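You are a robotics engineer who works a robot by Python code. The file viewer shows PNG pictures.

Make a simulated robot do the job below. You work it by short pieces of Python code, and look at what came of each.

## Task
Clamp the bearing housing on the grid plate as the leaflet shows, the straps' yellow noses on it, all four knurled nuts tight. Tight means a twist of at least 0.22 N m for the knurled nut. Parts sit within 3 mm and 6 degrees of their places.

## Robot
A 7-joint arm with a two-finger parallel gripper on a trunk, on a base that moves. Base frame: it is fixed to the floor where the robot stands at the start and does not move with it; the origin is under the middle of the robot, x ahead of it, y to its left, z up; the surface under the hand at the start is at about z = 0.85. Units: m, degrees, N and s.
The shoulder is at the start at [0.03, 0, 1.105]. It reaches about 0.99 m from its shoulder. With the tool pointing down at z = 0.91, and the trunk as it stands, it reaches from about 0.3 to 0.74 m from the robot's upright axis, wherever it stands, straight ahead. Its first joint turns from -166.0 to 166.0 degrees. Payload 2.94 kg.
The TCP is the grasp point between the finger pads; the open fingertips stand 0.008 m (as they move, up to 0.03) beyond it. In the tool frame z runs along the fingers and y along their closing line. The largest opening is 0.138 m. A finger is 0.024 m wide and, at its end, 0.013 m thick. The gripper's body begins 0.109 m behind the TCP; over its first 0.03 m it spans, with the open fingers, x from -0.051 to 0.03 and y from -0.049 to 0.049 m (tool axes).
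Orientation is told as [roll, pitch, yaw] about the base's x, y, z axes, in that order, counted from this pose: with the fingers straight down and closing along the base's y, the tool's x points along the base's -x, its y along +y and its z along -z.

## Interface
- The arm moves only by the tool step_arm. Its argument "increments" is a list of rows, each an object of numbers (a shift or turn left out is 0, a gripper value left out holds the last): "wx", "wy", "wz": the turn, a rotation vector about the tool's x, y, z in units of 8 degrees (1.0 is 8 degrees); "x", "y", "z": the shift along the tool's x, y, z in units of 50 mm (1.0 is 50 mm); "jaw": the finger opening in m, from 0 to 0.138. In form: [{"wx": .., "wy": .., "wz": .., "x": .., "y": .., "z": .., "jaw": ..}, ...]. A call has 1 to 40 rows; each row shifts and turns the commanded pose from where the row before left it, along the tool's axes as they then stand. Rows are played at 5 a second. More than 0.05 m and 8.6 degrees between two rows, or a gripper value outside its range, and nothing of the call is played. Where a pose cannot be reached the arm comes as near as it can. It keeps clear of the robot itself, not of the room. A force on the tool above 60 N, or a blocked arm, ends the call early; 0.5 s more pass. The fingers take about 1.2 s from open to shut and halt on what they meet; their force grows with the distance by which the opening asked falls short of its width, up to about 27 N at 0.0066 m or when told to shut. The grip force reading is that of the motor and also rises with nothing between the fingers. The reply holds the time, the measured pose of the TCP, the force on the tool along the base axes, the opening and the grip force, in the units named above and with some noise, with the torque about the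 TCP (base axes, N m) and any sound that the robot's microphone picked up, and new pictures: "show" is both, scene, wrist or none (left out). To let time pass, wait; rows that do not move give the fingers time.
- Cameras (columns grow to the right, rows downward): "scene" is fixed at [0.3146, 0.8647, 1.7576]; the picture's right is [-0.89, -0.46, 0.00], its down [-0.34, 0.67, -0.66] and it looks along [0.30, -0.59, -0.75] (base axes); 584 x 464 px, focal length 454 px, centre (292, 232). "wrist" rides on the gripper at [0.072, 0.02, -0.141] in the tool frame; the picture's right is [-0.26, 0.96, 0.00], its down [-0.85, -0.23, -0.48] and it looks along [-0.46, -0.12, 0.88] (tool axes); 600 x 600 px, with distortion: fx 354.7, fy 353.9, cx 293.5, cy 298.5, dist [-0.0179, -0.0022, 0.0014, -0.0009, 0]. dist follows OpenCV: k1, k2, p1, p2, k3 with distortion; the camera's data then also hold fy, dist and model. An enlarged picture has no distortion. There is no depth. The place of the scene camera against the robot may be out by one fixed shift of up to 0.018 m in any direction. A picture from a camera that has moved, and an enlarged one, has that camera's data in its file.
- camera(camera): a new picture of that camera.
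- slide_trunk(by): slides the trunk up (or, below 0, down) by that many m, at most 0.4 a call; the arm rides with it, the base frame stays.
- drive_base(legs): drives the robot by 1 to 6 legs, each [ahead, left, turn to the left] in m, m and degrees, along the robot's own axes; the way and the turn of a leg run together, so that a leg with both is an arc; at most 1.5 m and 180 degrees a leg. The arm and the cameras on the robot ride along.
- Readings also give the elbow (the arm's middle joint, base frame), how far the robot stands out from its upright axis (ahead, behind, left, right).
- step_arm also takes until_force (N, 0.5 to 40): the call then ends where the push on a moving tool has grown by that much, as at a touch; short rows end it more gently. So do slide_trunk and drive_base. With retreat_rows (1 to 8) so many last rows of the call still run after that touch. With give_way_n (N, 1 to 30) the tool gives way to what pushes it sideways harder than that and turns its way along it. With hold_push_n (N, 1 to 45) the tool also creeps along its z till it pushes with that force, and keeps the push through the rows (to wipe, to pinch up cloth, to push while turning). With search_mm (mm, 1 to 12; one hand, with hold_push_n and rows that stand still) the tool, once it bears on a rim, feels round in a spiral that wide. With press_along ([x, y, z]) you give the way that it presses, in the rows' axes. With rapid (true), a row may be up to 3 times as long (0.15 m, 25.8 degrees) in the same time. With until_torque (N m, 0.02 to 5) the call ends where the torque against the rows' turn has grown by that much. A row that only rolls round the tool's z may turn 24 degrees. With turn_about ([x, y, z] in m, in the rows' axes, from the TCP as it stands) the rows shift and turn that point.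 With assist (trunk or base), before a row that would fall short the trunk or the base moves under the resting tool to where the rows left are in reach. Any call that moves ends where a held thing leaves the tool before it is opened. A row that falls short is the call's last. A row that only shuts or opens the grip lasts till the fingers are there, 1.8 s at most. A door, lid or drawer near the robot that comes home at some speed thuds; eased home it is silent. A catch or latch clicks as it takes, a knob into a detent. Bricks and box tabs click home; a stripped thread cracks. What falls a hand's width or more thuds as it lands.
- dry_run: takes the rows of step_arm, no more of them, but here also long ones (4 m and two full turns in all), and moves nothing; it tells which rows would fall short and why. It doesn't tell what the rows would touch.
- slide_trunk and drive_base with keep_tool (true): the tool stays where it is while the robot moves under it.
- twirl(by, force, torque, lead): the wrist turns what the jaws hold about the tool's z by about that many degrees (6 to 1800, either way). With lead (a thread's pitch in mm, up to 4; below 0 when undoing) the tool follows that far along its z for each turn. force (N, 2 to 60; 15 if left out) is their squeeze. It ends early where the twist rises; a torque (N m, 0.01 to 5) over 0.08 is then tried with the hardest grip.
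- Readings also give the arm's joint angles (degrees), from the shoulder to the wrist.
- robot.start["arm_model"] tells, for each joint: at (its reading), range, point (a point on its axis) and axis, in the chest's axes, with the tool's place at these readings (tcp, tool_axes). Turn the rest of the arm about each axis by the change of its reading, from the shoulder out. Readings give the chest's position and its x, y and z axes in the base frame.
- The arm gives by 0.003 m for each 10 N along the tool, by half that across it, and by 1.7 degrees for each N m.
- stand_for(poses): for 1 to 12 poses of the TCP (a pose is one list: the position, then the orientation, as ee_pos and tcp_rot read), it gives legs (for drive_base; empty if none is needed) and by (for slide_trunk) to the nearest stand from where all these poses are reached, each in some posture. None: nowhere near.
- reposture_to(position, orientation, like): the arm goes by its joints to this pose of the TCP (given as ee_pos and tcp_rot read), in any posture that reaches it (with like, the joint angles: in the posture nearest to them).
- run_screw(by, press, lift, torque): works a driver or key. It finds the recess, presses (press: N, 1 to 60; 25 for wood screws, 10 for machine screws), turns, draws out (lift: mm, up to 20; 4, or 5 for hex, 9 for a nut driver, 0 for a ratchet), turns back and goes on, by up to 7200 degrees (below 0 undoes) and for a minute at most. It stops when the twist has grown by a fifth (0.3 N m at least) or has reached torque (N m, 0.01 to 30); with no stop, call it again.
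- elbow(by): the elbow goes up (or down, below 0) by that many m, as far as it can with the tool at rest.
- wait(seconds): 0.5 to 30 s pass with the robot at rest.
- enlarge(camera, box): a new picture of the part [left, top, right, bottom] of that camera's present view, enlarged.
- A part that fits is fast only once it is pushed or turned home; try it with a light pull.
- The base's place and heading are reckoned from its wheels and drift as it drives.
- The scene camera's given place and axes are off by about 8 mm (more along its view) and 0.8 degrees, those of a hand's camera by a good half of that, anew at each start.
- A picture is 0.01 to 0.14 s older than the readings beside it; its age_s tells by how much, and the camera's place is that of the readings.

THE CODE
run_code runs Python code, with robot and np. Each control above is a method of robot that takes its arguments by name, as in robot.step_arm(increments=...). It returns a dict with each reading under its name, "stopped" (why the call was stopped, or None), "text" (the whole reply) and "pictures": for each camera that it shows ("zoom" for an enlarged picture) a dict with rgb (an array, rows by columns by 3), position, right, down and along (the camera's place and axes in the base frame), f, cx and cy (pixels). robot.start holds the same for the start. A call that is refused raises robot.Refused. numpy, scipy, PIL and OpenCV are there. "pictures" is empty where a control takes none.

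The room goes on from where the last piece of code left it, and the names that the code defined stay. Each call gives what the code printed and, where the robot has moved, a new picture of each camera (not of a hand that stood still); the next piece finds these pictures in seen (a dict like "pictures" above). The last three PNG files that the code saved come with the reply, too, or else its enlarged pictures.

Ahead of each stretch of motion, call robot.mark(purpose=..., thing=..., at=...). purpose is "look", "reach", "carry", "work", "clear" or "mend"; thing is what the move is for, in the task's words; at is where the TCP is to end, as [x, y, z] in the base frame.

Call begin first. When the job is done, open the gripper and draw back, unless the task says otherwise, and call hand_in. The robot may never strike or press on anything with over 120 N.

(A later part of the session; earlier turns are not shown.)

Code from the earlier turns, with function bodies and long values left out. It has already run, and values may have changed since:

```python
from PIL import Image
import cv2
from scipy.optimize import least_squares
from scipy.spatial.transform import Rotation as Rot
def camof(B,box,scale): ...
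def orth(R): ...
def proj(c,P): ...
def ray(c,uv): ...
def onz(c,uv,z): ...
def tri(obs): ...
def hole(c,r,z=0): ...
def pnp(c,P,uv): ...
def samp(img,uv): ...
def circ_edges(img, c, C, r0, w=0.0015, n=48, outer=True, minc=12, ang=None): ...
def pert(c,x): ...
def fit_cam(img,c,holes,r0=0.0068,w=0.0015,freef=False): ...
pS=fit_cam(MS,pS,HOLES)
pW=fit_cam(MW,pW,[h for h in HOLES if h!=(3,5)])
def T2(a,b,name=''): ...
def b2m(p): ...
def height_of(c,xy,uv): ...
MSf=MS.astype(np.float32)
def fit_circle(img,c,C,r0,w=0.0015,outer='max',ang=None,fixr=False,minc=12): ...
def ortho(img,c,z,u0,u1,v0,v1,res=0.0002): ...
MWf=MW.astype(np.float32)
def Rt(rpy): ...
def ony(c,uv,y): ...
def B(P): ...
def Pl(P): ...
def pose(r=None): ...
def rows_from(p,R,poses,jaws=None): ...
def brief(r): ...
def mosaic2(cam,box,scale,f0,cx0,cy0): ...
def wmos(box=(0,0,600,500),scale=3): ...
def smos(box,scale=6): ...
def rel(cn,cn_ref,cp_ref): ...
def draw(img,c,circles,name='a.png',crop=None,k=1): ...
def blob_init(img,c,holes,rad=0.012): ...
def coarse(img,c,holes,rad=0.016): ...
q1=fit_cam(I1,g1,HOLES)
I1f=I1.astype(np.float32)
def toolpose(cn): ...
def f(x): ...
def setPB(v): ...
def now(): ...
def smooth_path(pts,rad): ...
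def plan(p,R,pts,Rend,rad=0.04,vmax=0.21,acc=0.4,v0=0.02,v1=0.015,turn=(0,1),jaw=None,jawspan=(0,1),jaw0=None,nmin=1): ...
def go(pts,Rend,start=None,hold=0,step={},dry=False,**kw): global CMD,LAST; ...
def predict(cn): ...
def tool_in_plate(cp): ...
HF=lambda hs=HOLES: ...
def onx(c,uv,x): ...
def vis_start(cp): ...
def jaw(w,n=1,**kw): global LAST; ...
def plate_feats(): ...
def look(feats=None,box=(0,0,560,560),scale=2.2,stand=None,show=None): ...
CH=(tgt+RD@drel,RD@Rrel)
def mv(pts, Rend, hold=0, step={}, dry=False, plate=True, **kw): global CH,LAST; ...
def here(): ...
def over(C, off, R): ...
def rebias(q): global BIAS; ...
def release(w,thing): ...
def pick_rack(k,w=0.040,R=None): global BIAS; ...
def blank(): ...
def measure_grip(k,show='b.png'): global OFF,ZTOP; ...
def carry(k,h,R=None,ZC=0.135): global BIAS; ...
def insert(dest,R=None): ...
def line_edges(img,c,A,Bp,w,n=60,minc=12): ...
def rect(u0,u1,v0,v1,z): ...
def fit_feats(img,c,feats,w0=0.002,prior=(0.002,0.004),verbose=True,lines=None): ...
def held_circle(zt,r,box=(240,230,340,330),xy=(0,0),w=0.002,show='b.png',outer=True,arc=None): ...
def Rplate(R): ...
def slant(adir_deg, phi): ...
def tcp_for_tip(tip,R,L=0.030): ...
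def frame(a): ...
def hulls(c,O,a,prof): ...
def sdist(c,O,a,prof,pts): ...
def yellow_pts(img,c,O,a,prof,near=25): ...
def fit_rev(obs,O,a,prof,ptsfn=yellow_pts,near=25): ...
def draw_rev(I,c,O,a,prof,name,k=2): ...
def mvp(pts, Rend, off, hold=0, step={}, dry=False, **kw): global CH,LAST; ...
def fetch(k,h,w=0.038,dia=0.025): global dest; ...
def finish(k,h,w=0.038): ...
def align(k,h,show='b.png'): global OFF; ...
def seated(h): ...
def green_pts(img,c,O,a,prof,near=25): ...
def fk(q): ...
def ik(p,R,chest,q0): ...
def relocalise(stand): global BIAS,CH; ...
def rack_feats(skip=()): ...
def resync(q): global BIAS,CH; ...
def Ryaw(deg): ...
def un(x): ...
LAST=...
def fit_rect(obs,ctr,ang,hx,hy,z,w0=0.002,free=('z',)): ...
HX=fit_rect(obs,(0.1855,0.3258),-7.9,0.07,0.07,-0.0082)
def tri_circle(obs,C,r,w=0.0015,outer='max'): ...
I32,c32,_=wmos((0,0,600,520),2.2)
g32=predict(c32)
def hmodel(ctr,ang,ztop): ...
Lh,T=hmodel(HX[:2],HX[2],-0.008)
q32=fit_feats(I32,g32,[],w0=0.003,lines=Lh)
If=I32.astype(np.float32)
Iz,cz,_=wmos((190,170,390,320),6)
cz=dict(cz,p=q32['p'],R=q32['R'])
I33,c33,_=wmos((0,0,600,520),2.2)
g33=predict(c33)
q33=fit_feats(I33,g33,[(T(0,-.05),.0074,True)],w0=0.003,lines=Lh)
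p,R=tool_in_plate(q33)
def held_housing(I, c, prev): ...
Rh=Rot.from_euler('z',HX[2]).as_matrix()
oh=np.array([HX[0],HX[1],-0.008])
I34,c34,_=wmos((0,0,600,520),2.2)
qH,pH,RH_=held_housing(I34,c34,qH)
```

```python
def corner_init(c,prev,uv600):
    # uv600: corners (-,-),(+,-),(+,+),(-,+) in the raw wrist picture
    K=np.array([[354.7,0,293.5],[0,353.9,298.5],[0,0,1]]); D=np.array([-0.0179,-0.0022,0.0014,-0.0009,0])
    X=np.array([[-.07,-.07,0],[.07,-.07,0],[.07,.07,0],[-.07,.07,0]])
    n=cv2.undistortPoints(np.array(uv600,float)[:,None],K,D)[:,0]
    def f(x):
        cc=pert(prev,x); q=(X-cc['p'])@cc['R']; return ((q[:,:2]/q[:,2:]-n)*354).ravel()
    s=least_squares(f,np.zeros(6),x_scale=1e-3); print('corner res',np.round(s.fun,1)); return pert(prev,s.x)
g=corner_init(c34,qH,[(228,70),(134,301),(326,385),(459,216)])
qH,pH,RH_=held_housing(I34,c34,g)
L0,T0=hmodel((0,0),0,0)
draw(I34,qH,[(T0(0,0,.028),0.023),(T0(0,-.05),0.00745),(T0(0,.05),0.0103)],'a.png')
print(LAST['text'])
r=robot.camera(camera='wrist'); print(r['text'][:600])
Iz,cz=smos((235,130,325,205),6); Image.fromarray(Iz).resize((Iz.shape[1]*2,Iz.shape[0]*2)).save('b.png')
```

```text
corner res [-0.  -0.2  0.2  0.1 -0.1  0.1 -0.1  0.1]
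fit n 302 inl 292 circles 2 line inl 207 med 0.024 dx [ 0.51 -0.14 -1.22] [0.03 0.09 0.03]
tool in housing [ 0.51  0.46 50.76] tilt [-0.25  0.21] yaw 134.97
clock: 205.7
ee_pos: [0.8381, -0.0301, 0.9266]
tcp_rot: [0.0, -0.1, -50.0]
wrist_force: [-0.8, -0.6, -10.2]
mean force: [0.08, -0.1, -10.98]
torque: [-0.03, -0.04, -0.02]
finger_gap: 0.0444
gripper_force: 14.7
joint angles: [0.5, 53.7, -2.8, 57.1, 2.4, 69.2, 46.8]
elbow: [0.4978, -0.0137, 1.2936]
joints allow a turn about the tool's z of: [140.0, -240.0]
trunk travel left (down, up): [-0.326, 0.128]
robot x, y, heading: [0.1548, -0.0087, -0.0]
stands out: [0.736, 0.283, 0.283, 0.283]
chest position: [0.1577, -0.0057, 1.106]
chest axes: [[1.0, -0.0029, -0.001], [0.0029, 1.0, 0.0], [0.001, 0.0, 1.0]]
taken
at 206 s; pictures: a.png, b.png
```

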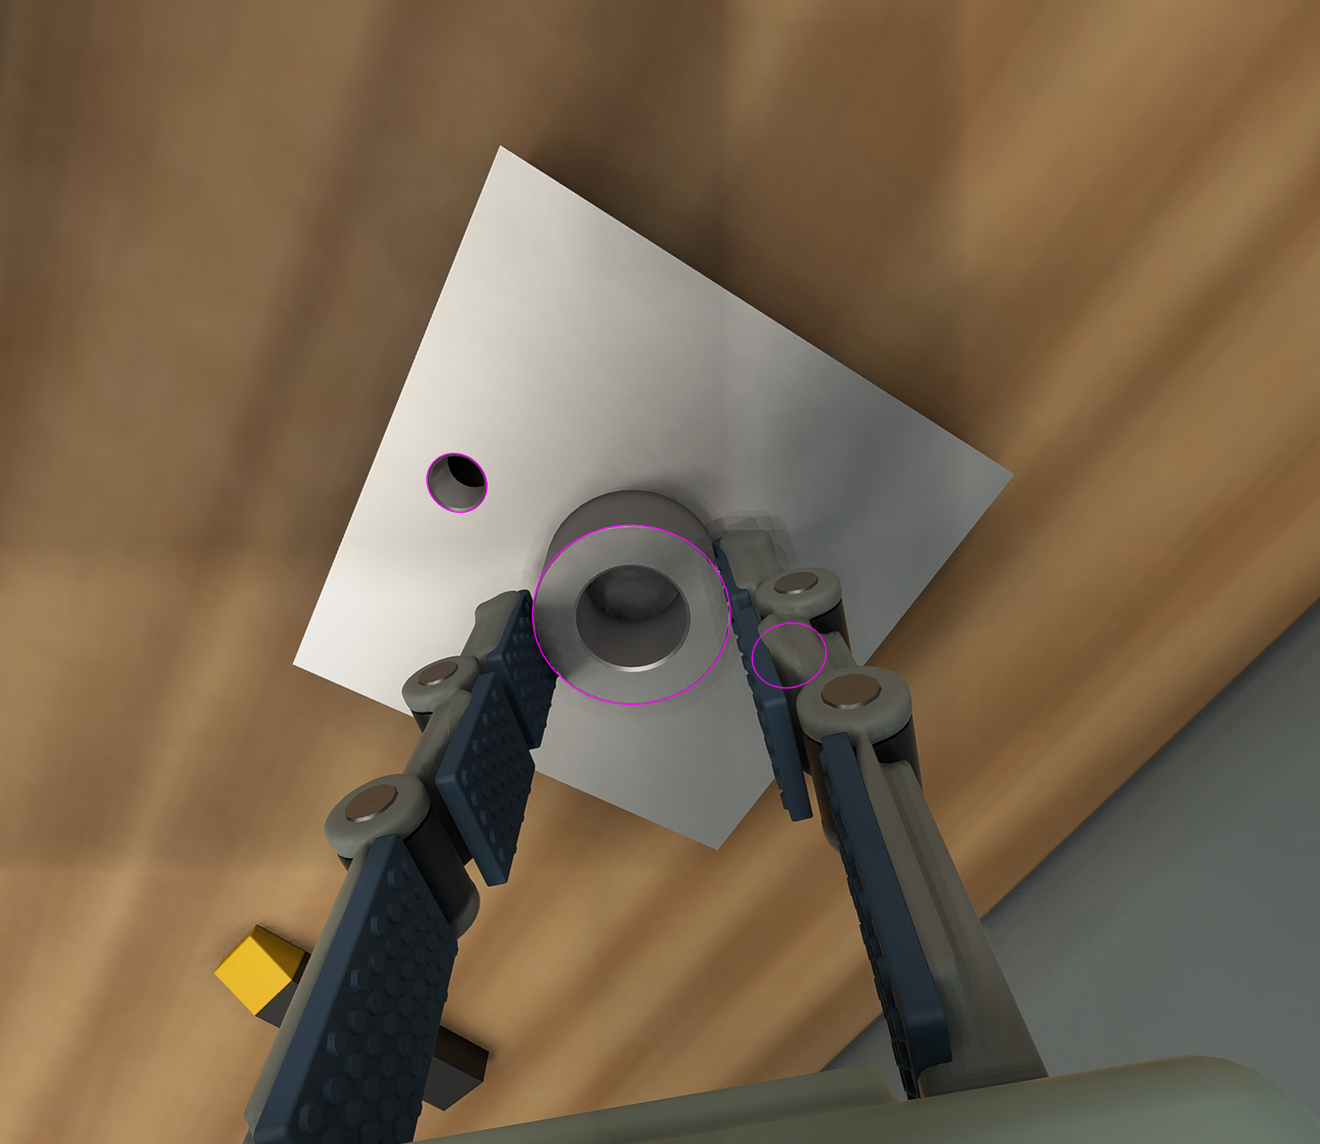

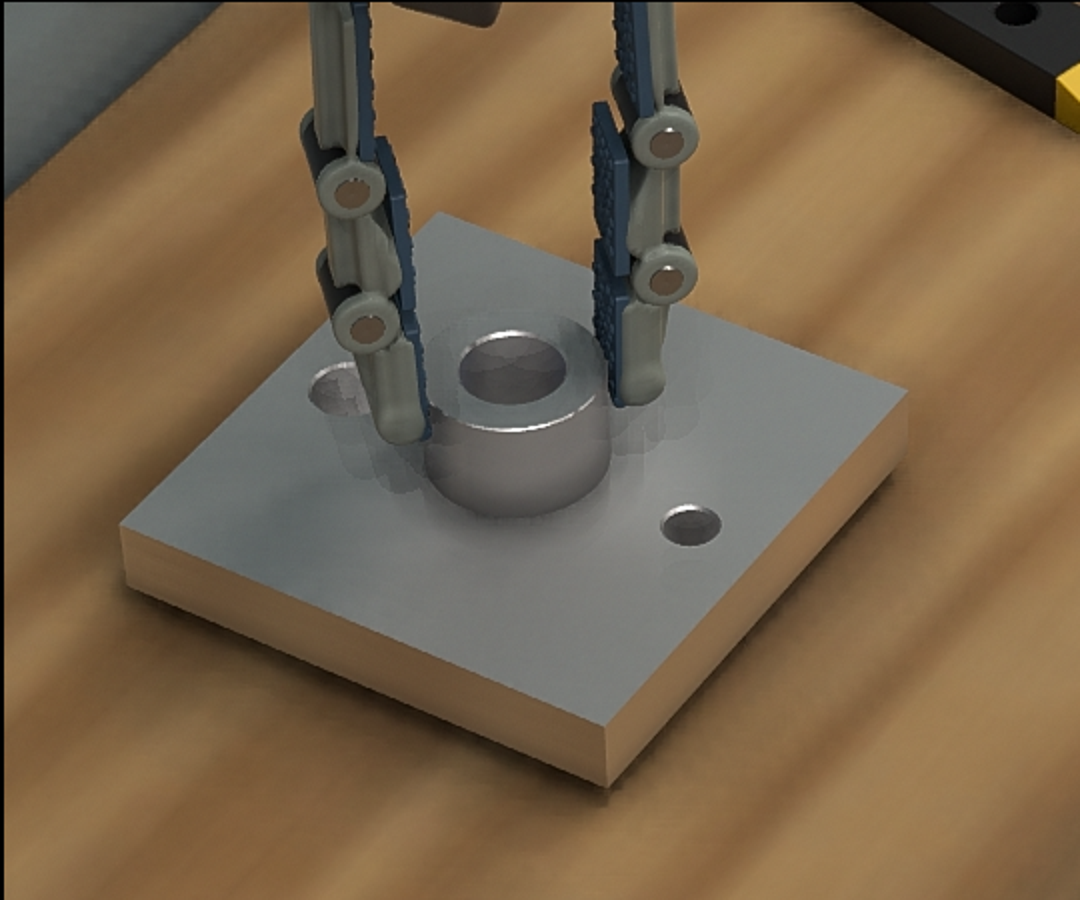

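```python
robot.mark(purpose='mend',thing='bearing housing',at=B([HX[0],HX[1],0.0235]).tolist())
mv([[HX[0],HX[1],0.0422]],Ryaw(-45),vmax=0.025,acc=0.15,v0=0.008,v1=0.006,hold=2)
if LAST['wrist_force'][2]>-4:
    jaw(0.052)
    mv([[HX[0],HX[1],0.0233]],Ryaw(-45),vmax=0.06,hold=0)
    jaw(0.0362,2)
I35,c35,_=wmos((0,0,600,520),2.2)
g=dict(qH,p=qH['p']+[0,0,here()[2]+0.008-pH[2]])
qH,pH,RH_=held_housing(I35,c35,g)
draw(I35,qH,[(T0(0,0,.028),0.023),(T0(0,-.05),0.00745),(T0(0,.05),0.0103)],'a.png')
```

```text
{'stopped': None, 'clock': 206.5, 'ee_pos': [0.8374, -0.0319, 0.922], 'tcp_rot': [-0.1, -0.2, -50.0], 'wrist_force': [-2.2, -0.8, -3.6], 'torque': [0.05, 0.06, 0.02], 'finger_gap': 0.0444, 'gripper_force': 15.2} ['mean force: [-1.61, 0.11, -4.46]', 'joint angles: [0.5, 54.2, -2.9, 57.0, 2.4, 68.9, 46.9]', "joints allow a turn about the tool's z of: [140.0, -240.0]"]
  rows 4 meas-cmd mm [ 2.01 -1.02  4.13] deg [-0.17  0.07  0.06] plate [185.5 327.3  45.9]
{'stopped': None, 'clock': 209.2, 'ee_pos': [0.8368, -0.03, 0.9198], 'tcp_rot': [-0.2, 0.0, -50.1], 'wrist_force': [0.6, 0.6, -1.1], 'torque': [0.0, 0.03, -0.03], 'finger_gap': 0.0524, 'gripper_force': 0.0} ['mean force: [-0.01, 0.13, -1.73]', 'joint angles: [0.5, 54.3, -2.9, 57.0, 2.4, 68.9, 46.9]', "joints allow a turn about the tool's z of: [140.0, -240.0]"]
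{'stopped': None, 'clock': 209.9, 'ee_pos': [0.8374, -0.0302, 0.9003], 'tcp_rot': [-0.2, 0.0, -50.1], 'wrist_force': [-0.4, -0.1, 0.8], 'torque': [0.0, 0.02, 0.02], 'finger_gap': 0.0517, 'gripper_force': 0.1} ['joint angles: [0.5, 55.7, -2.9, 57.8, 2.5, 66.6, 46.8]', "joints allow a turn about the tool's z of: [140.0, -240.0]"]
  rows 2 meas-cmd mm [ 0.1  -2.69  1.73] deg [-0.13  0.18 -0.05] plate [187.3 325.5  24.6]
{'stopped': None, 'clock': 210.8, 'ee_pos': [0.8376, -0.03, 0.9004], 'tcp_rot': [-0.1, -0.1, -50.1], 'wrist_force': [2.1, 0.7, -0.1], 'torque': [0.05, 0.01, 0.0], 'finger_gap': 0.0444, 'gripper_force': 27.1} ['mean force: [0.82, 0.41, 0.29]', 'joint angles: [0.5, 55.6, -2.9, 58.1, 2.5, 66.4, 46.8]', "joints allow a turn about the tool's z of: [140.0, -240.0]"]
fit n 301 inl 286 circles 2 line inl 201 med 0.024 dx [-1.35  0.29  0.27] [-0.23 -0.34  0.02]
tool in housing [-0.02  0.2  31.84] tilt [ 0.09 -0.02] yaw 134.99
at 211 s; pictures: scene, wrist, a.png
```

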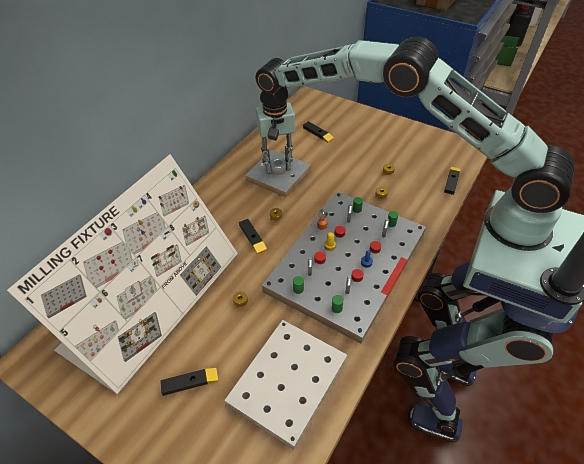

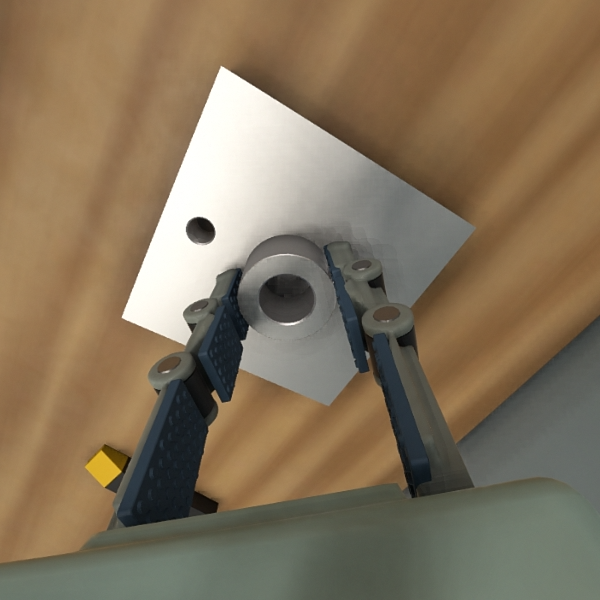

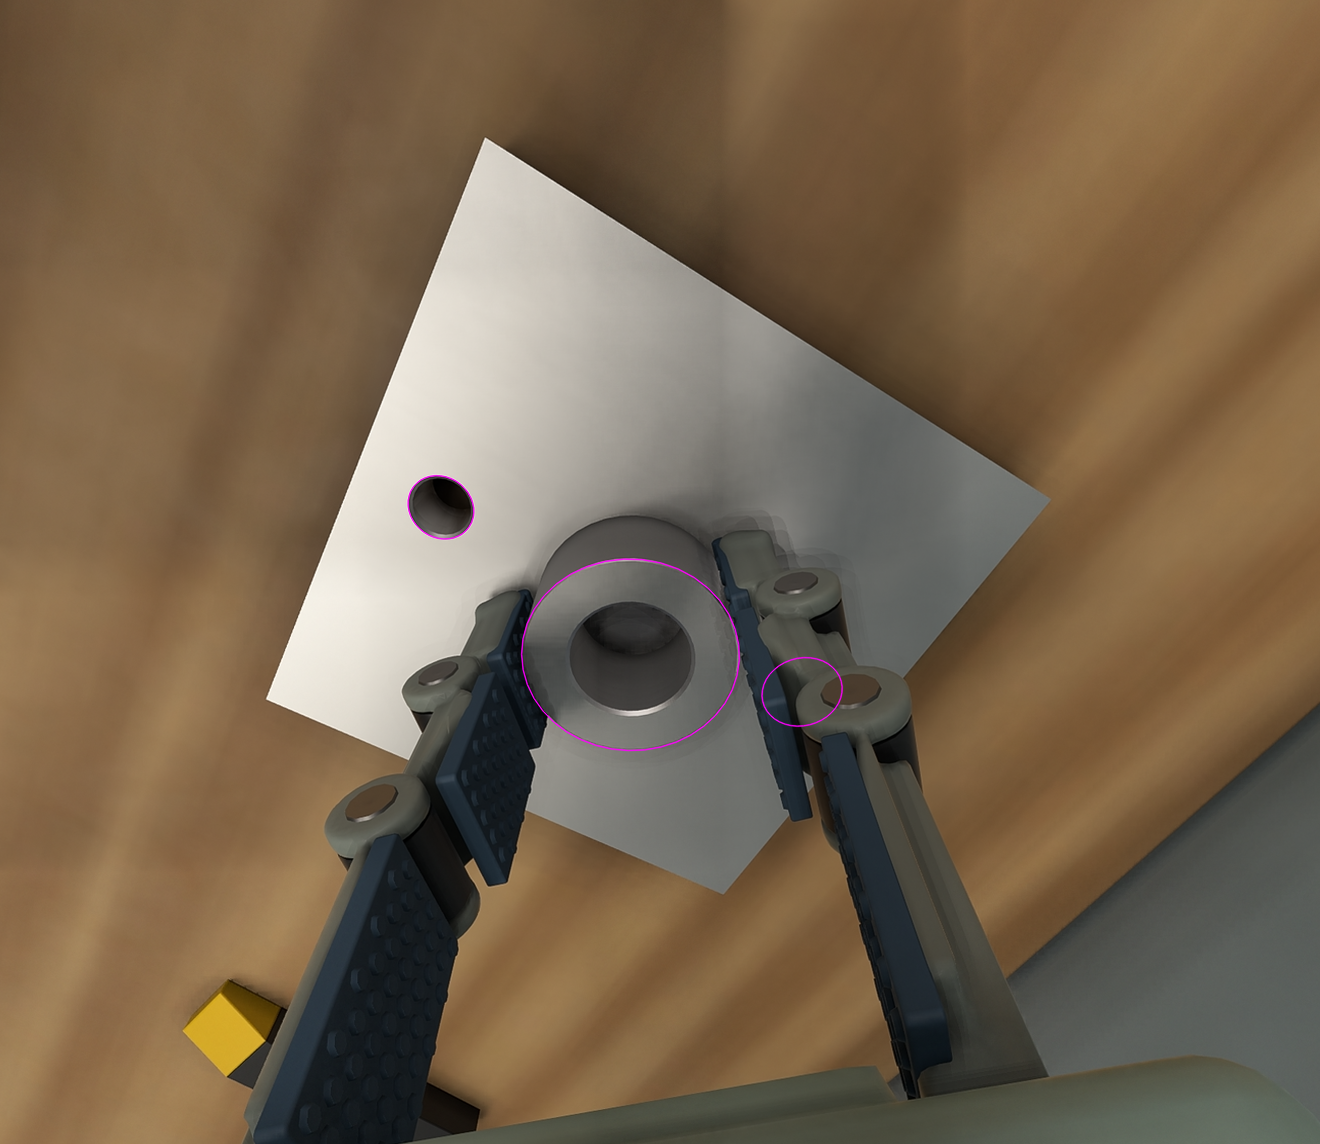

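```python
robot.mark(purpose='carry',thing='bearing housing',at=B([0,0,0.0667]).tolist())
mv([[HX[0],HX[1],0.048]],Ryaw(-45),vmax=0.035,acc=0.08,v0=0.005,v1=0.008,hold=3)
I36,c36,_=wmos((60,30,520,450),2.2)
qH2,pH2,RH2=held_housing(I36,c36,qH)
draw(I36,qH2,[(T0(0,0,.028),0.023),(T0(0,-.05),0.00745),(T0(0,.05),0.0103)],'a.png')
```

```text
{'stopped': None, 'clock': 213.2, 'ee_pos': [0.8372, -0.0286, 0.9229], 'tcp_rot': [-0.2, 0.0, -50.1], 'wrist_force': [-1.3, 0.0, -10.5], 'torque': [-0.01, 0.0, 0.02], 'finger_gap': 0.0444, 'gripper_force': 26.1} ['mean force: [0.06, 0.0, -11.14]', 'joint angles: [0.4, 54.0, -3.0, 56.9, 2.5, 69.2, 46.9]', "joints allow a turn about the tool's z of: [140.0, -240.0]"]
  rows 8 meas-cmd mm [0.04 0.4  1.14] deg [-0.06  0.18 -0.02] plate [184.2 325.2  48.7]
fit n 302 inl 292 circles 2 line inl 203 med 0.025 dx [0.14 0.51 0.2 ] [-0.17  0.05 -0.01]
tool in housing [ 0.    0.29 31.86] tilt [ 0.04 -0.19] yaw 134.98
at 213 s; pictures: scene, wrist, a.png
```

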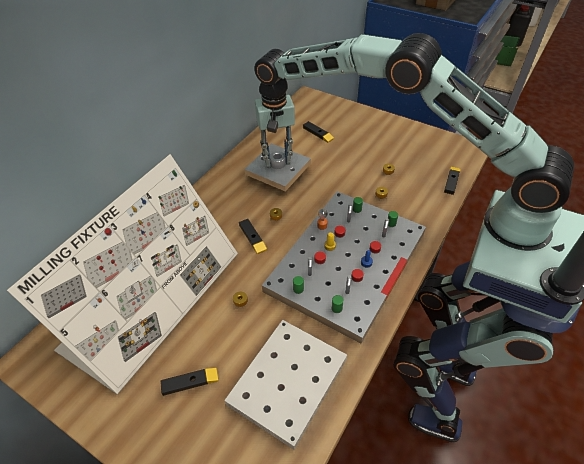

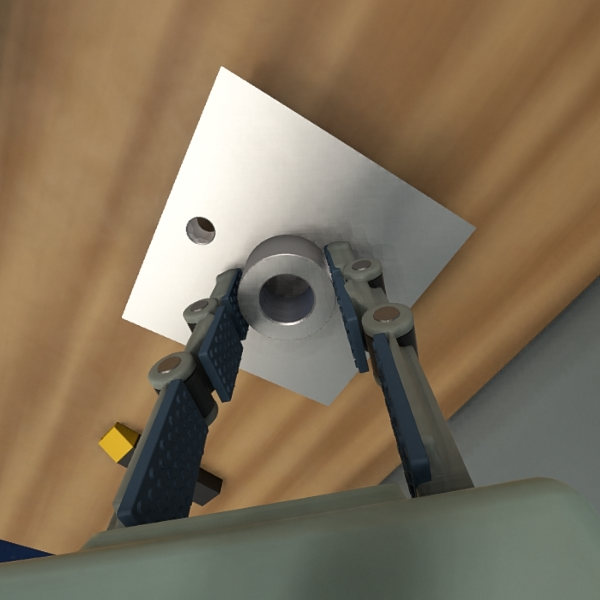

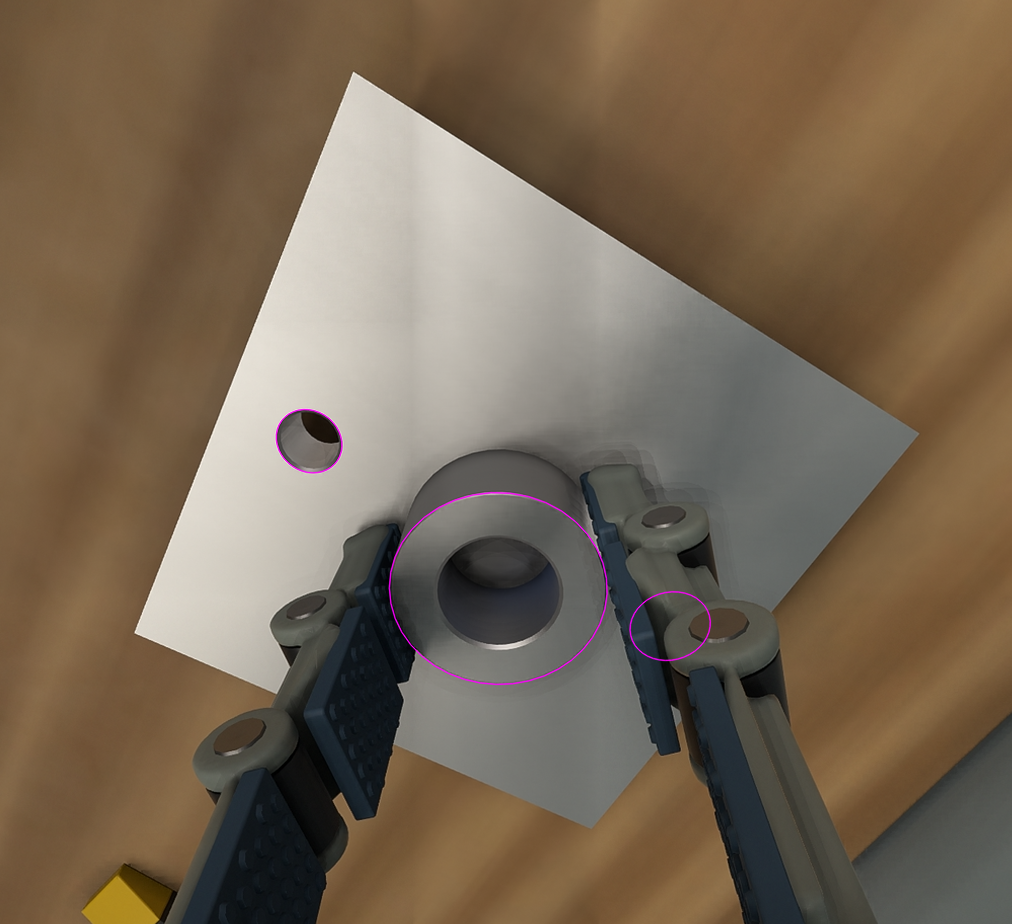

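```python
BIAS=np.zeros(3)
mv([[0.160,0.281,0.125],[0,0,0.125],[0,0,0.106]],Ryaw(-45),rad=[(0.05,0.06),(0.025,0.012)],vmax=0.13,acc=0.15,v0=0.008,v1=0.008,hold=2)
I37,c37,_=wmos((0,0,600,520),2.2)
qH2,pH2,RH2=held_housing(I37,c37,qH2)
vis=lambda fs:[f for f in fs]
q37=fit_feats(I37,predict(c37),plate_feats()+rack_feats(),w0=0.0025)
p,R=tool_in_plate(q37); print('tool',p*1e3,np.degrees(R[:2,2]))
def housing_in_plate(q,qh):
    Rr=q['R']@qh['R'].T; t=q['p']-Rr@qh['p']
    print('housing top centre',np.round(t*1e3,2),'rotvec',np.round(np.degrees(Rot.from_matrix(Rr).as_rotvec()),2)); return t,Rr
tH,RrH=housing_in_plate(q37,qH2)
draw(I37,q37,[f[:2] for f in plate_feats()+rack_feats() if (np.array(f[0])-q37['p'])@q37['R'][:,2]>0.05],'a.png')
```

```text
{'stopped': None, 'clock': 217.6, 'ee_pos': [0.5289, 0.1833, 0.9833], 'tcp_rot': [-0.2, 0.0, -50.1], 'wrist_force': [0.6, -0.1, -10.1], 'torque': [0.02, -0.03, 0.0], 'finger_gap': 0.0444, 'gripper_force': 26.6} ['mean force: [-0.16, -0.44, -11.15]', 'joint angles: [-26.3, 10.8, 3.1, 119.1, -0.8, 50.3, 79.8]', "joints allow a turn about the tool's z of: [100.0, -260.0]"]
  rows 22 meas-cmd mm [-0.22 -0.63  1.17] deg [-0.13  0.17 -0.05] plate [  0.6  -0.2 107.2]
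fit n 299 inl 289 circles 2 line inl 201 med 0.022 dx [ 0.03 -0.11  0.02] [0.03 0.01 0.01]
tool in housing [-0.    0.27 31.88] tilt [ 0.02 -0.16] yaw 134.99
fit n 715 inl 531 circles 10 line inl 103 med 0.064 dx [-0.79  0.09 -1.02] [ 0.05  0.04 -0.06]
tool [ -0.2145  -0.0105 106.1286] [ 0.0987 -0.1014]
housing top centre [-0.17 -0.25 74.24] rotvec [ 0.06 -0.08 -0.1 ]
at 218 s; pictures: scene, wrist, a.png
```

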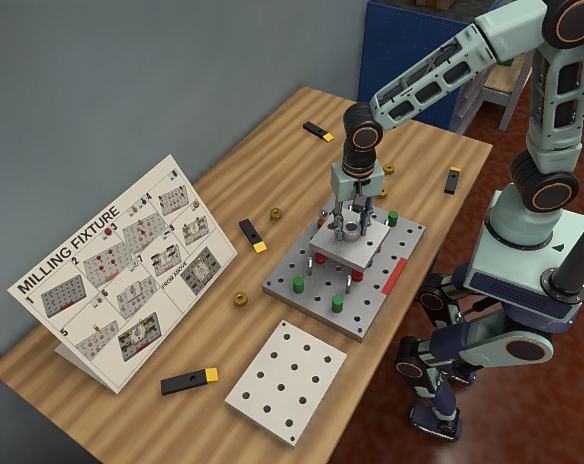

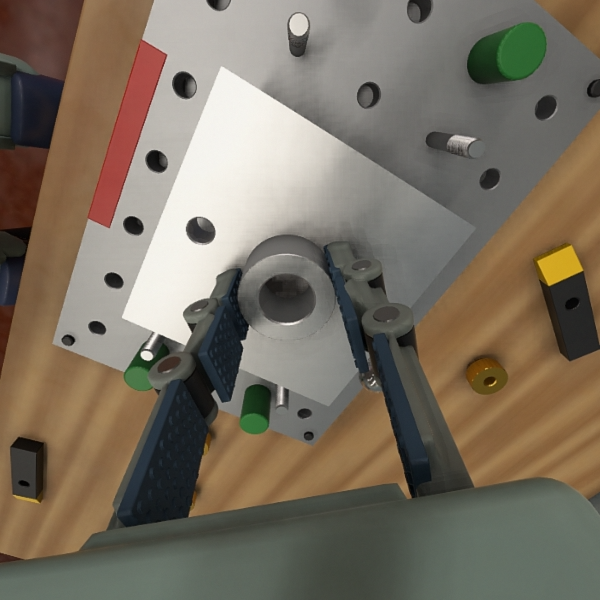

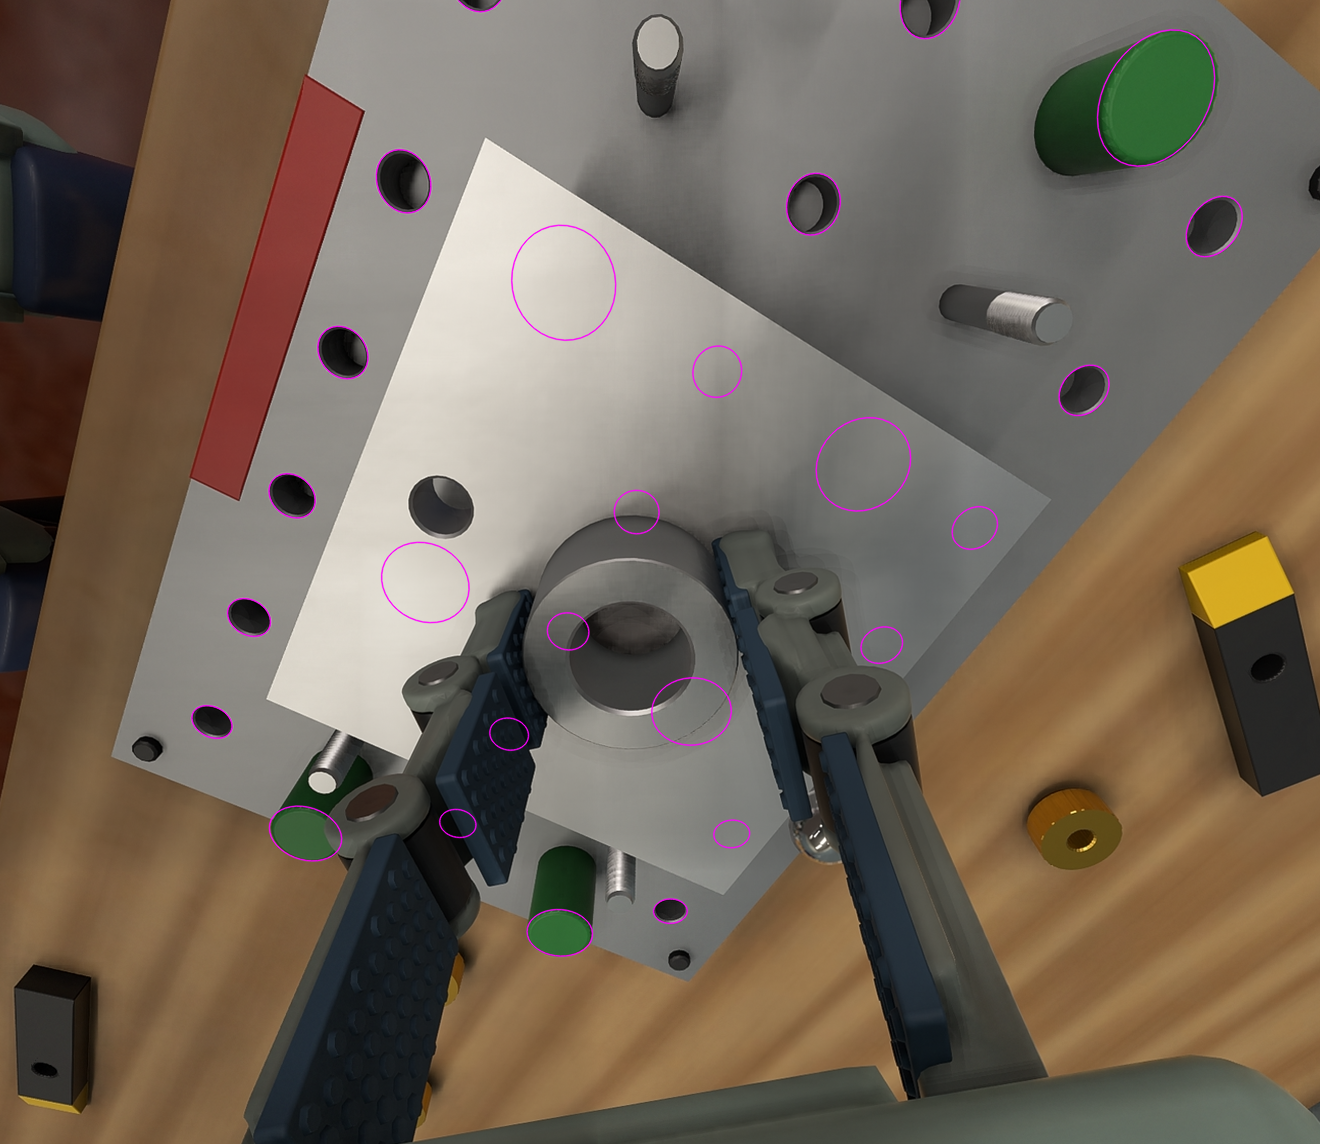

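```python
rebias(q37)
d=np.array([-tH[0],-tH[1],0]); h=here()
mv([h+d+[0,0,-0.004],[h[0]+d[0],h[1]+d[1],0.0648]],Ryaw(-44.9),rad=0.002,vmax=0.025,hold=2,step=dict(until_force=13))
I38,c38,_=wmos((0,0,600,520),2.2)
qH3,pH3,RH3=held_housing(I38,c38,qH2)
q38=fit_feats(I38,predict(c38),plate_feats()+rack_feats(),w0=0.0025)
p,R=tool_in_plate(q38); print('tool',p*1e3,np.degrees(R[:2,2]))
tH,RrH=housing_in_plate(q38,qH3)
draw(I38,q38,[],'a.png')
```

```text
{'stopped': None, 'clock': 220.0, 'ee_pos': [0.5291, 0.1827, 0.944], 'tcp_rot': [-0.2, 0.0, -50.1], 'wrist_force': [-1.8, -0.9, -2.8], 'torque': [0.05, 0.01, 0.03], 'finger_gap': 0.0444, 'gripper_force': 26.4} ['mean force: [-1.02, -0.11, -4.14]', 'joint angles: [-26.3, 14.8, 3.0, 121.4, -1.1, 44.0, 80.0]', "joints allow a turn about the tool's z of: [100.0, -310.0]"]
  rows 11 meas-cmd mm [0.19 0.07 4.25] deg [-0.1   0.18 -0.1 ] plate [ 0.1  0.4 68.9]
fit n 300 inl 287 circles 2 line inl 201 med 0.023 dx [-0.21 -0.12 -0.11] [ 0.04 -0.07  0.  ]
tool in housing [-0.04  0.25 31.89] tilt [ 0.09 -0.12] yaw 134.99
fit n 772 inl 557 circles 12 line inl 86 med 0.062 dx [ 0.45 -0.26 -1.04] [ 0.05  0.02 -0.11]
tool [ 0.5669  0.1517 67.8973] [ 0.0931 -0.1223]
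housing top centre [ 0.61 -0.1  36.01] rotvec [-0.01  0.   -0.11]
at 220 s; pictures: scene, wrist, a.png
```

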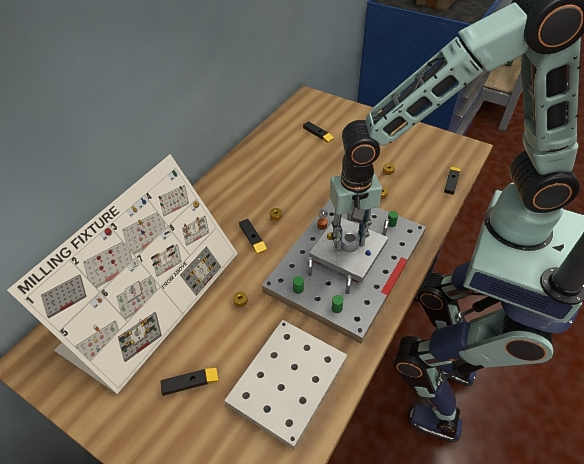

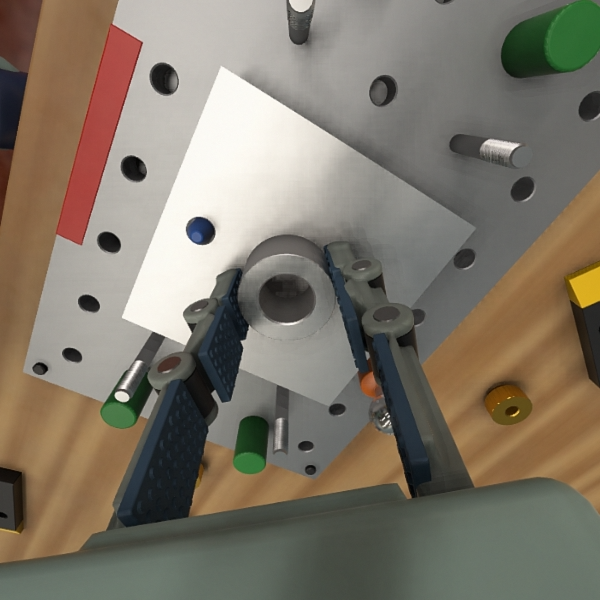

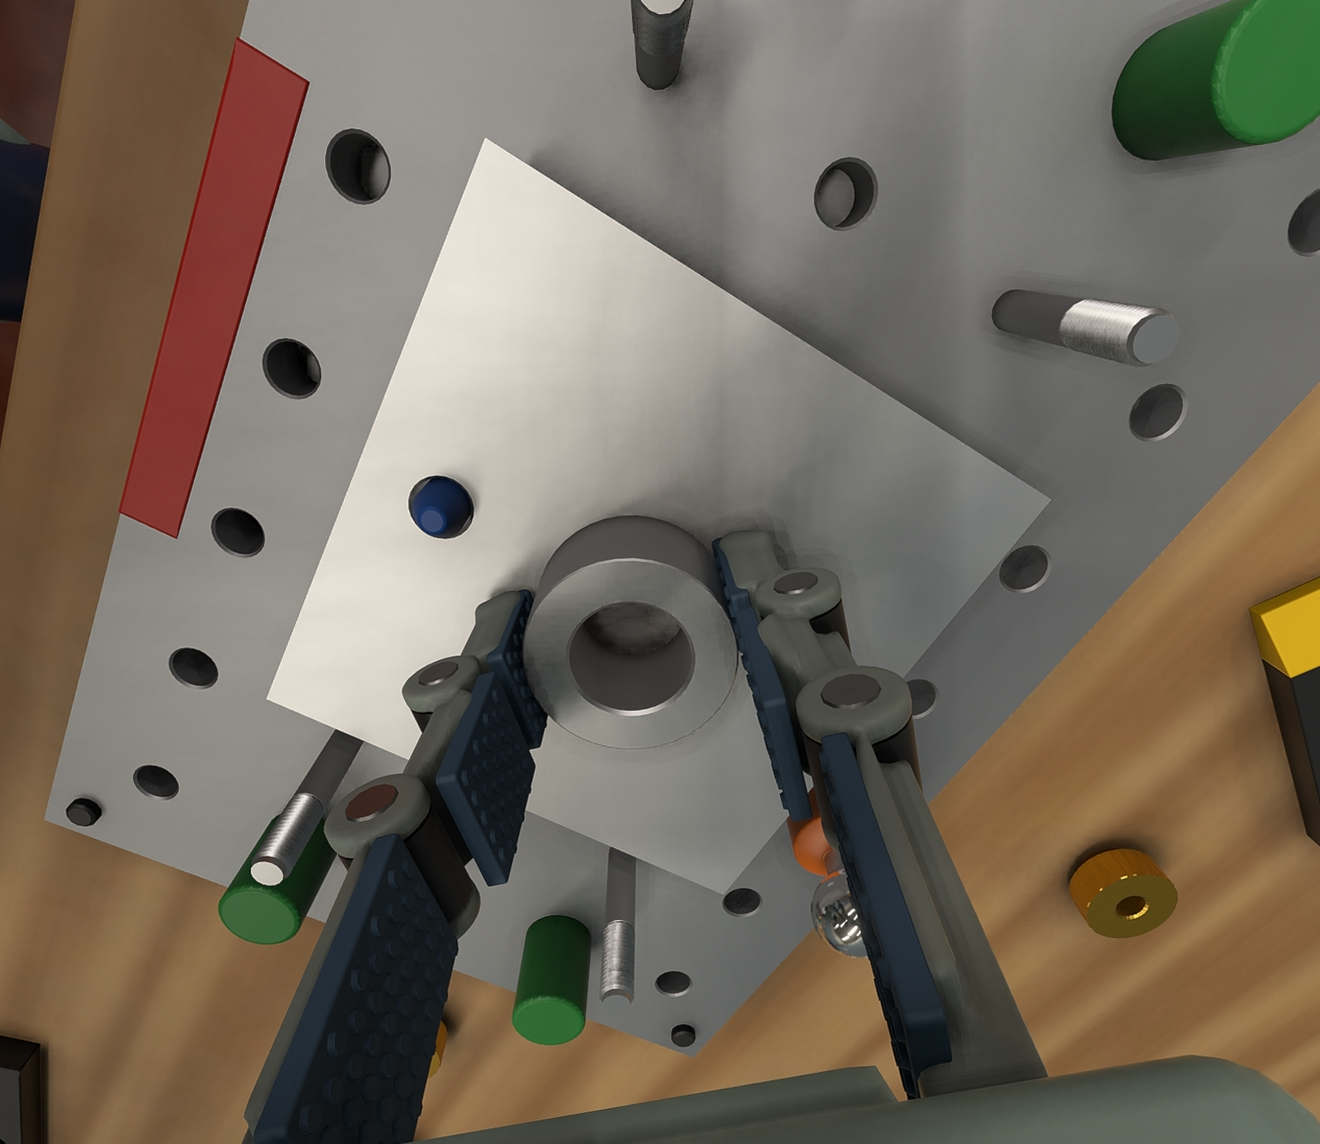

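```python
Isf_,cs_=smos((190,100,480,410),4)
print(Isf_.shape)
ST0={'A':(.4216,.3191),'B':(.4278,-.1242),'C':(-.0602,.2427),'D':(-.4402,.1277)}
tl=[]
for k,(u,v) in ST0.items():
    row=[]
    for I_,c_ in ((MSf,pS),(MWf,pW),(I1f,q1),(I37,q37)):
        try: o_=ortho(I_,c_,-0.016,u-.08,u+.08,v-.08,v+.08,0.0005)
        except Exception as e: o_=np.zeros((320,320,3),np.uint8)
        row.append(cv2.resize(np.clip(o_,0,255).astype(np.uint8),(320,320)))
    tl.append(np.hstack(row))
Image.fromarray(np.vstack(tl)).save('a.png')
```

```text
(1240, 1160, 3)
at 220 s; pictures: a.png
```

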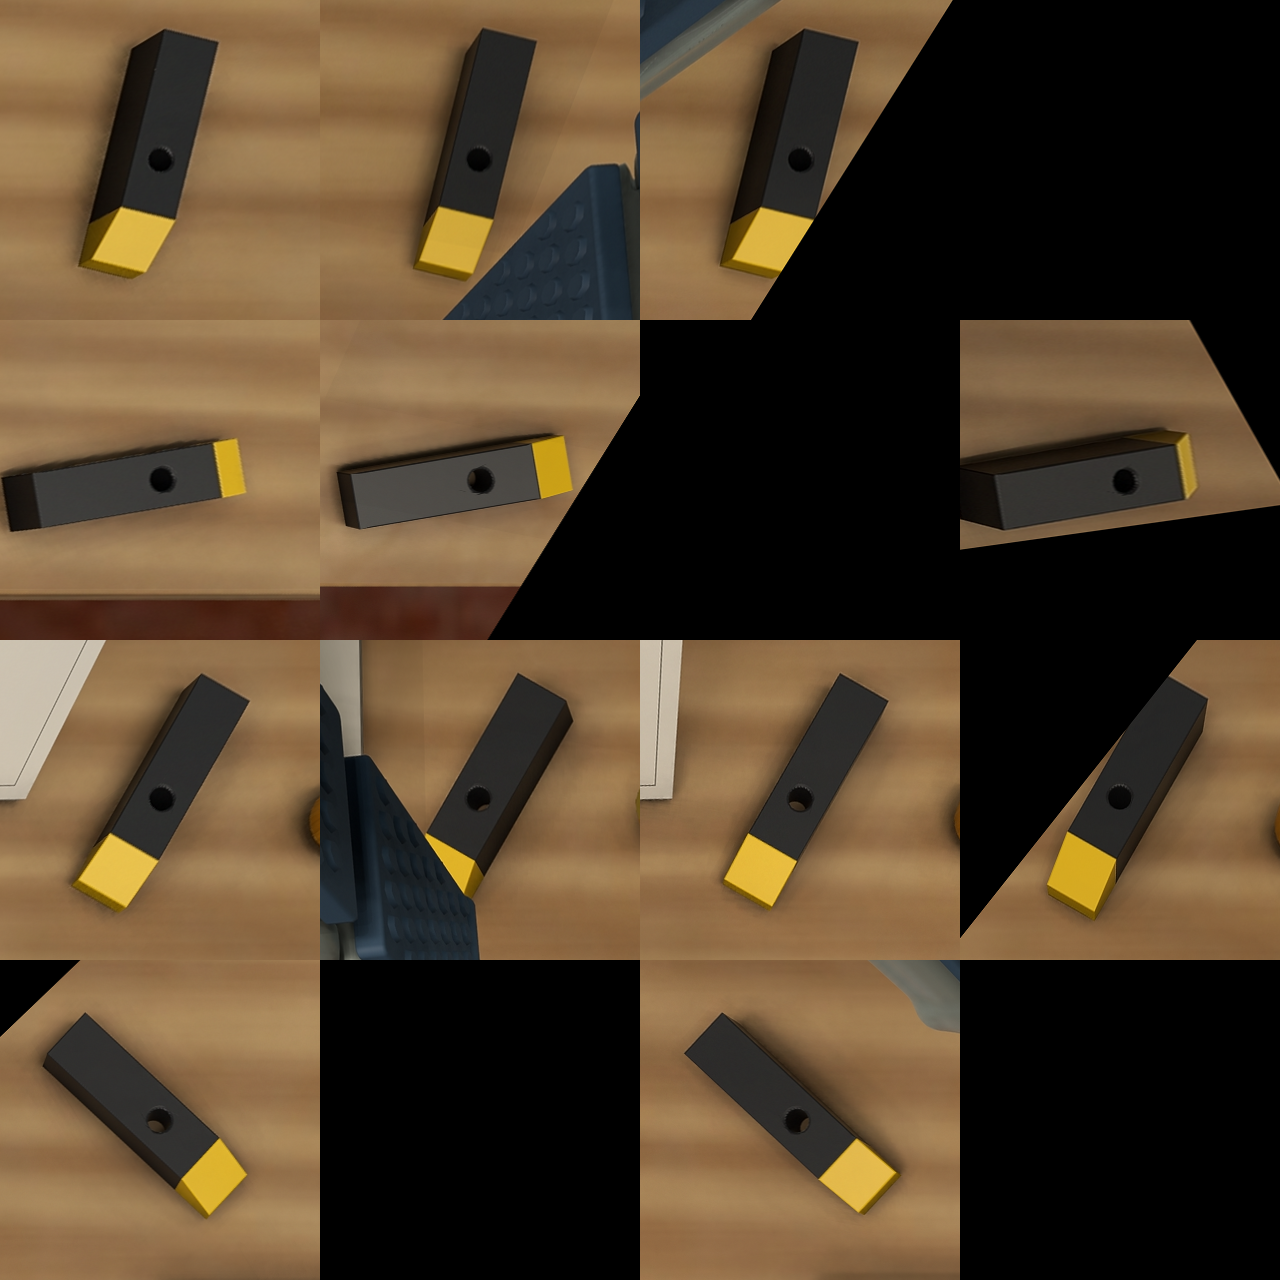

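```python
VW={'S':(MSf.astype(np.float32),pS),'W':(MWf.astype(np.float32),pW),'1':(I1f.astype(np.float32),q1),'37':(I37.astype(np.float32),q37)}
SA={'A':(-103.3,['S','W','1']),'B':(9.5,['S','W','37']),'C':(-120,['S','W','1','37']),'D':(-43,['S','1'])}
STP={}
for k,(ang,vs) in SA.items():
    obs=[VW[v] for v in vs]; u,v=ST0[k]
    Ph=tri_circle(obs,np.array([u,v,-0.016]),0.0063,0.002,outer='max')
    d=np.array([np.cos(np.radians(ang)),np.sin(np.radians(ang))])
    x=fit_rect(obs,Ph[:2]-0.0175*d,ang,0.0455,0.0137,Ph[2])
    d=np.array([np.cos(x[2]),np.sin(x[2])]); print(k,'hole rel',np.round([(Ph[:2]-x[:2])@d*1e3,np.cross(d,Ph[:2]-x[:2])*1e3],2))
    STP[k]=(Ph,x)
```

```text
circle [419.87 318.22 -14.77] [np.float64(5.79), np.float64(5.8), np.float64(5.78)] 0.04
rect [424.41 335.76] -103.69 [ 45.94  13.72 -14.36] med 0.157 720
A hole rel [18.12 -0.26]
circle [ 427.37 -124.15  -14.7 ] [np.float64(5.82), np.float64(7.0), np.float64(5.93)] 0.22
rect [ 409.92 -127.31] 9.57 [ 45.83  13.68 -14.46] med 0.109 723
B hole rel [17.73  0.21]
circle [-60.55 242.49 -14.55] [np.float64(5.83), np.float64(5.83), np.float64(6.12), np.float64(5.8)] 0.18
rect [-51.68 258.28] -119.81 [ 45.94  13.96 -14.11] med 0.073 925
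C hole rel [18.1   0.16]
circle [-440.79  127.15  -14.78] [np.float64(5.94), np.float64(5.96)] 0.02
rect [-453.96  139.4 ] -42.98 [ 45.98  13.99 -14.11] med 0.047 483
D hole rel [17.98  0.02]
at 220 s; pictures: none, as the robot has not moved
```

```python
STR={}
for k,(Ph,x) in STP.items():
    d=np.array([np.cos(x[2]),np.sin(x[2])]); STR[k]=(0.5*(Ph[:2]+x[:2]+0.018*d),np.degrees(x[2]))
def strap_grip(k,z=0.0040):
    h,a=STR[k]; d=np.array([np.cos(np.radians(a)),np.sin(np.radians(a))]); return np.r_[h-0.009*d,z]
SC=[np.array(v) for v in ((-.064,-.014,0),(.028,-.014,0),(.028,.014,0),(-.064,.014,0))]
SL=[(SC[i],SC[(i+1)%4]) for i in range(4)]
def strap_guess(k,g):
    h,a=STR[k]; Rk=Rot.from_euler('z',a,degrees=True).as_matrix(); o=np.r_[h,-0.014]
    return dict(g,p=Rk.T@(g['p']-o),R=Rk.T@g['R'])
def held_strap(I,c,prev,w0=0.003,show=None):
    q=fit_feats(I,dict(c,p=prev['p'],R=prev['R']),[(np.zeros(3),.0058,'max')],w0=w0,lines=SL,prior=(0.004,0.02))
    p,R=tool_in_plate(q); print('tool in strap',np.round(p*1e3,2),'tilt',np.round(np.degrees(R[:2,2]),2),'yaw',round(np.degrees(np.arctan2(R[1,0],R[0,0])),2))
    if show:
        im=draw(I,q,[(np.zeros(3),.0058)],None)
        cv2.polylines(im,[np.int32((proj(q,np.array(SC))-0.5)*16)],True,(255,0,255),1,cv2.LINE_AA,4); Image.fromarray(im).save(show)
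    return q
gA=strap_grip('A'); RA=Ryaw(STR['A'][1]+90)
h=here(); P=[[h[0],h[1],0.118],[gA[0],gA[1],0.118],gA]
kw=dict(rad=[(0.018,0.04),(0.12,0.07)],turn=(0.2,0.7),jaw=0.046,jawspan=(0.4,1))
mv(P,RA,dry=True,**kw)
ch=np.array(LAST['chest_position']) if 'chest_position' in LAST else None
print([k for k in LAST.keys()])
```

```text
18 every row is in reach
['stopped', 'text', 'clock', 'ee_pos', 'tcp_rot', 'wrist_force', 'mean force', 'torque', 'finger_gap', 'gripper_force', 'joint angles', 'elbow', "joints allow a turn about the tool's z of", 'trunk travel left (down, up)', 'robot x, y, heading', 'stands out', 'chest position', 'chest axes', 'pictures']
at 220 s; pictures: scene, wrist
```

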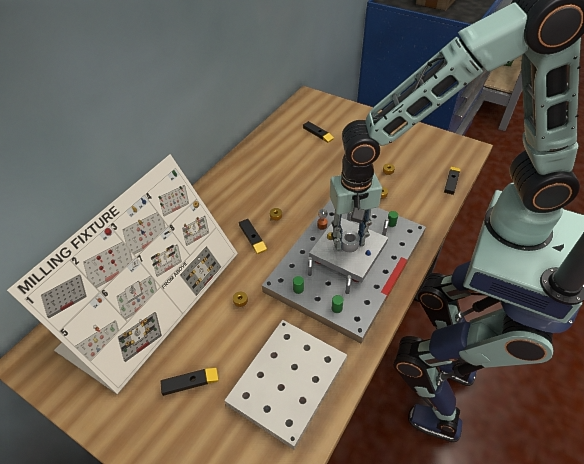

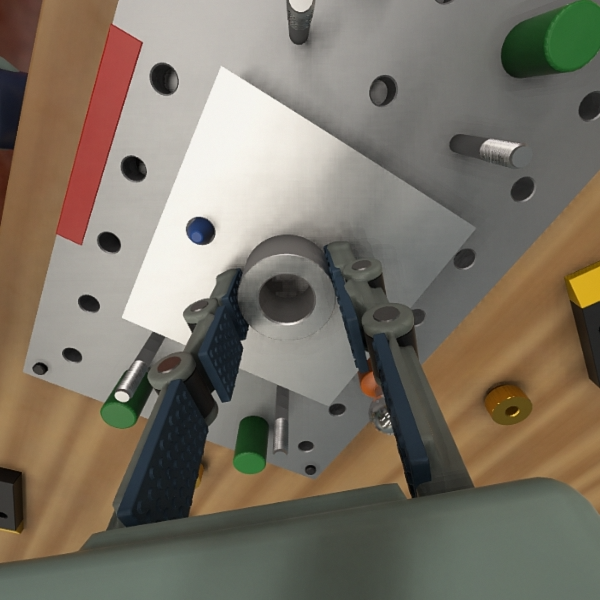

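```python
robot.mark(purpose='clear',thing='bearing housing',at=B([0,0,0.118]).tolist())
h=here(); mv([h+[0,0,0.0015]],CH[1],jaw=0.058,hold=2)
robot.mark(purpose='reach',thing='strap',at=B(gA).tolist())
BIAS=np.zeros(3)
mv(P,RA,hold=1,**kw)
I39,c39,_=wmos((100,100,480,480),2.5)
qS=held_strap(I39,c39,strap_guess('A',predict(c39)),show='a.png')
Iz,cz=smos((290,195,430,310),6); Image.fromarray(Iz).save('b.png')
```

```text
{'stopped': None, 'clock': 221.2, 'ee_pos': [0.5286, 0.1827, 0.9439], 'tcp_rot': [0.1, 0.0, -50.0], 'wrist_force': [0.0, 1.7, 3.6], 'torque': [0.07, 0.04, 0.0], 'finger_gap': 0.0586, 'gripper_force': 0.3} ['mean force: [0.48, 0.09, 0.79]', 'joint angles: [-26.3, 14.9, 3.0, 121.5, -1.1, 43.7, 79.9]', "joints allow a turn about the tool's z of: [100.0, -310.0]"]
  rows 3 meas-cmd mm [0.44 0.62 1.73] deg [ 0.02 -0.04 -0.16] plate [-0.5  0.6 67.9]
{'stopped': None, 'clock': 225.3, 'ee_pos': [0.8187, -0.2674, 0.8812], 'tcp_rot': [-0.2, 0.1, -18.8], 'wrist_force': [0.6, -0.4, 0.2], 'torque': [0.03, -0.04, 0.03], 'finger_gap': 0.0458, 'gripper_force': 0.0} ['joint angles: [21.0, 64.4, -3.4, 44.0, 3.0, 71.7, -4.7]', "joints allow a turn about the tool's z of: [190.0, -180.0]"]
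  rows 19 meas-cmd mm [-0.44 -1.6   2.43] deg [-0.15  0.09 -0.09] plate [423.8 326.7   6.4]
fit n 288 inl 258 circles 0 line inl 240 med 0.024 dx [ 1.07  0.41 -2.43] [-0.04  0.15 -0.07]
tool in strap [-8.37  2.07 18.18] tilt [-0.11  0.14] yaw -0.16
at 225 s; pictures: scene, wrist, a.png, b.png
```

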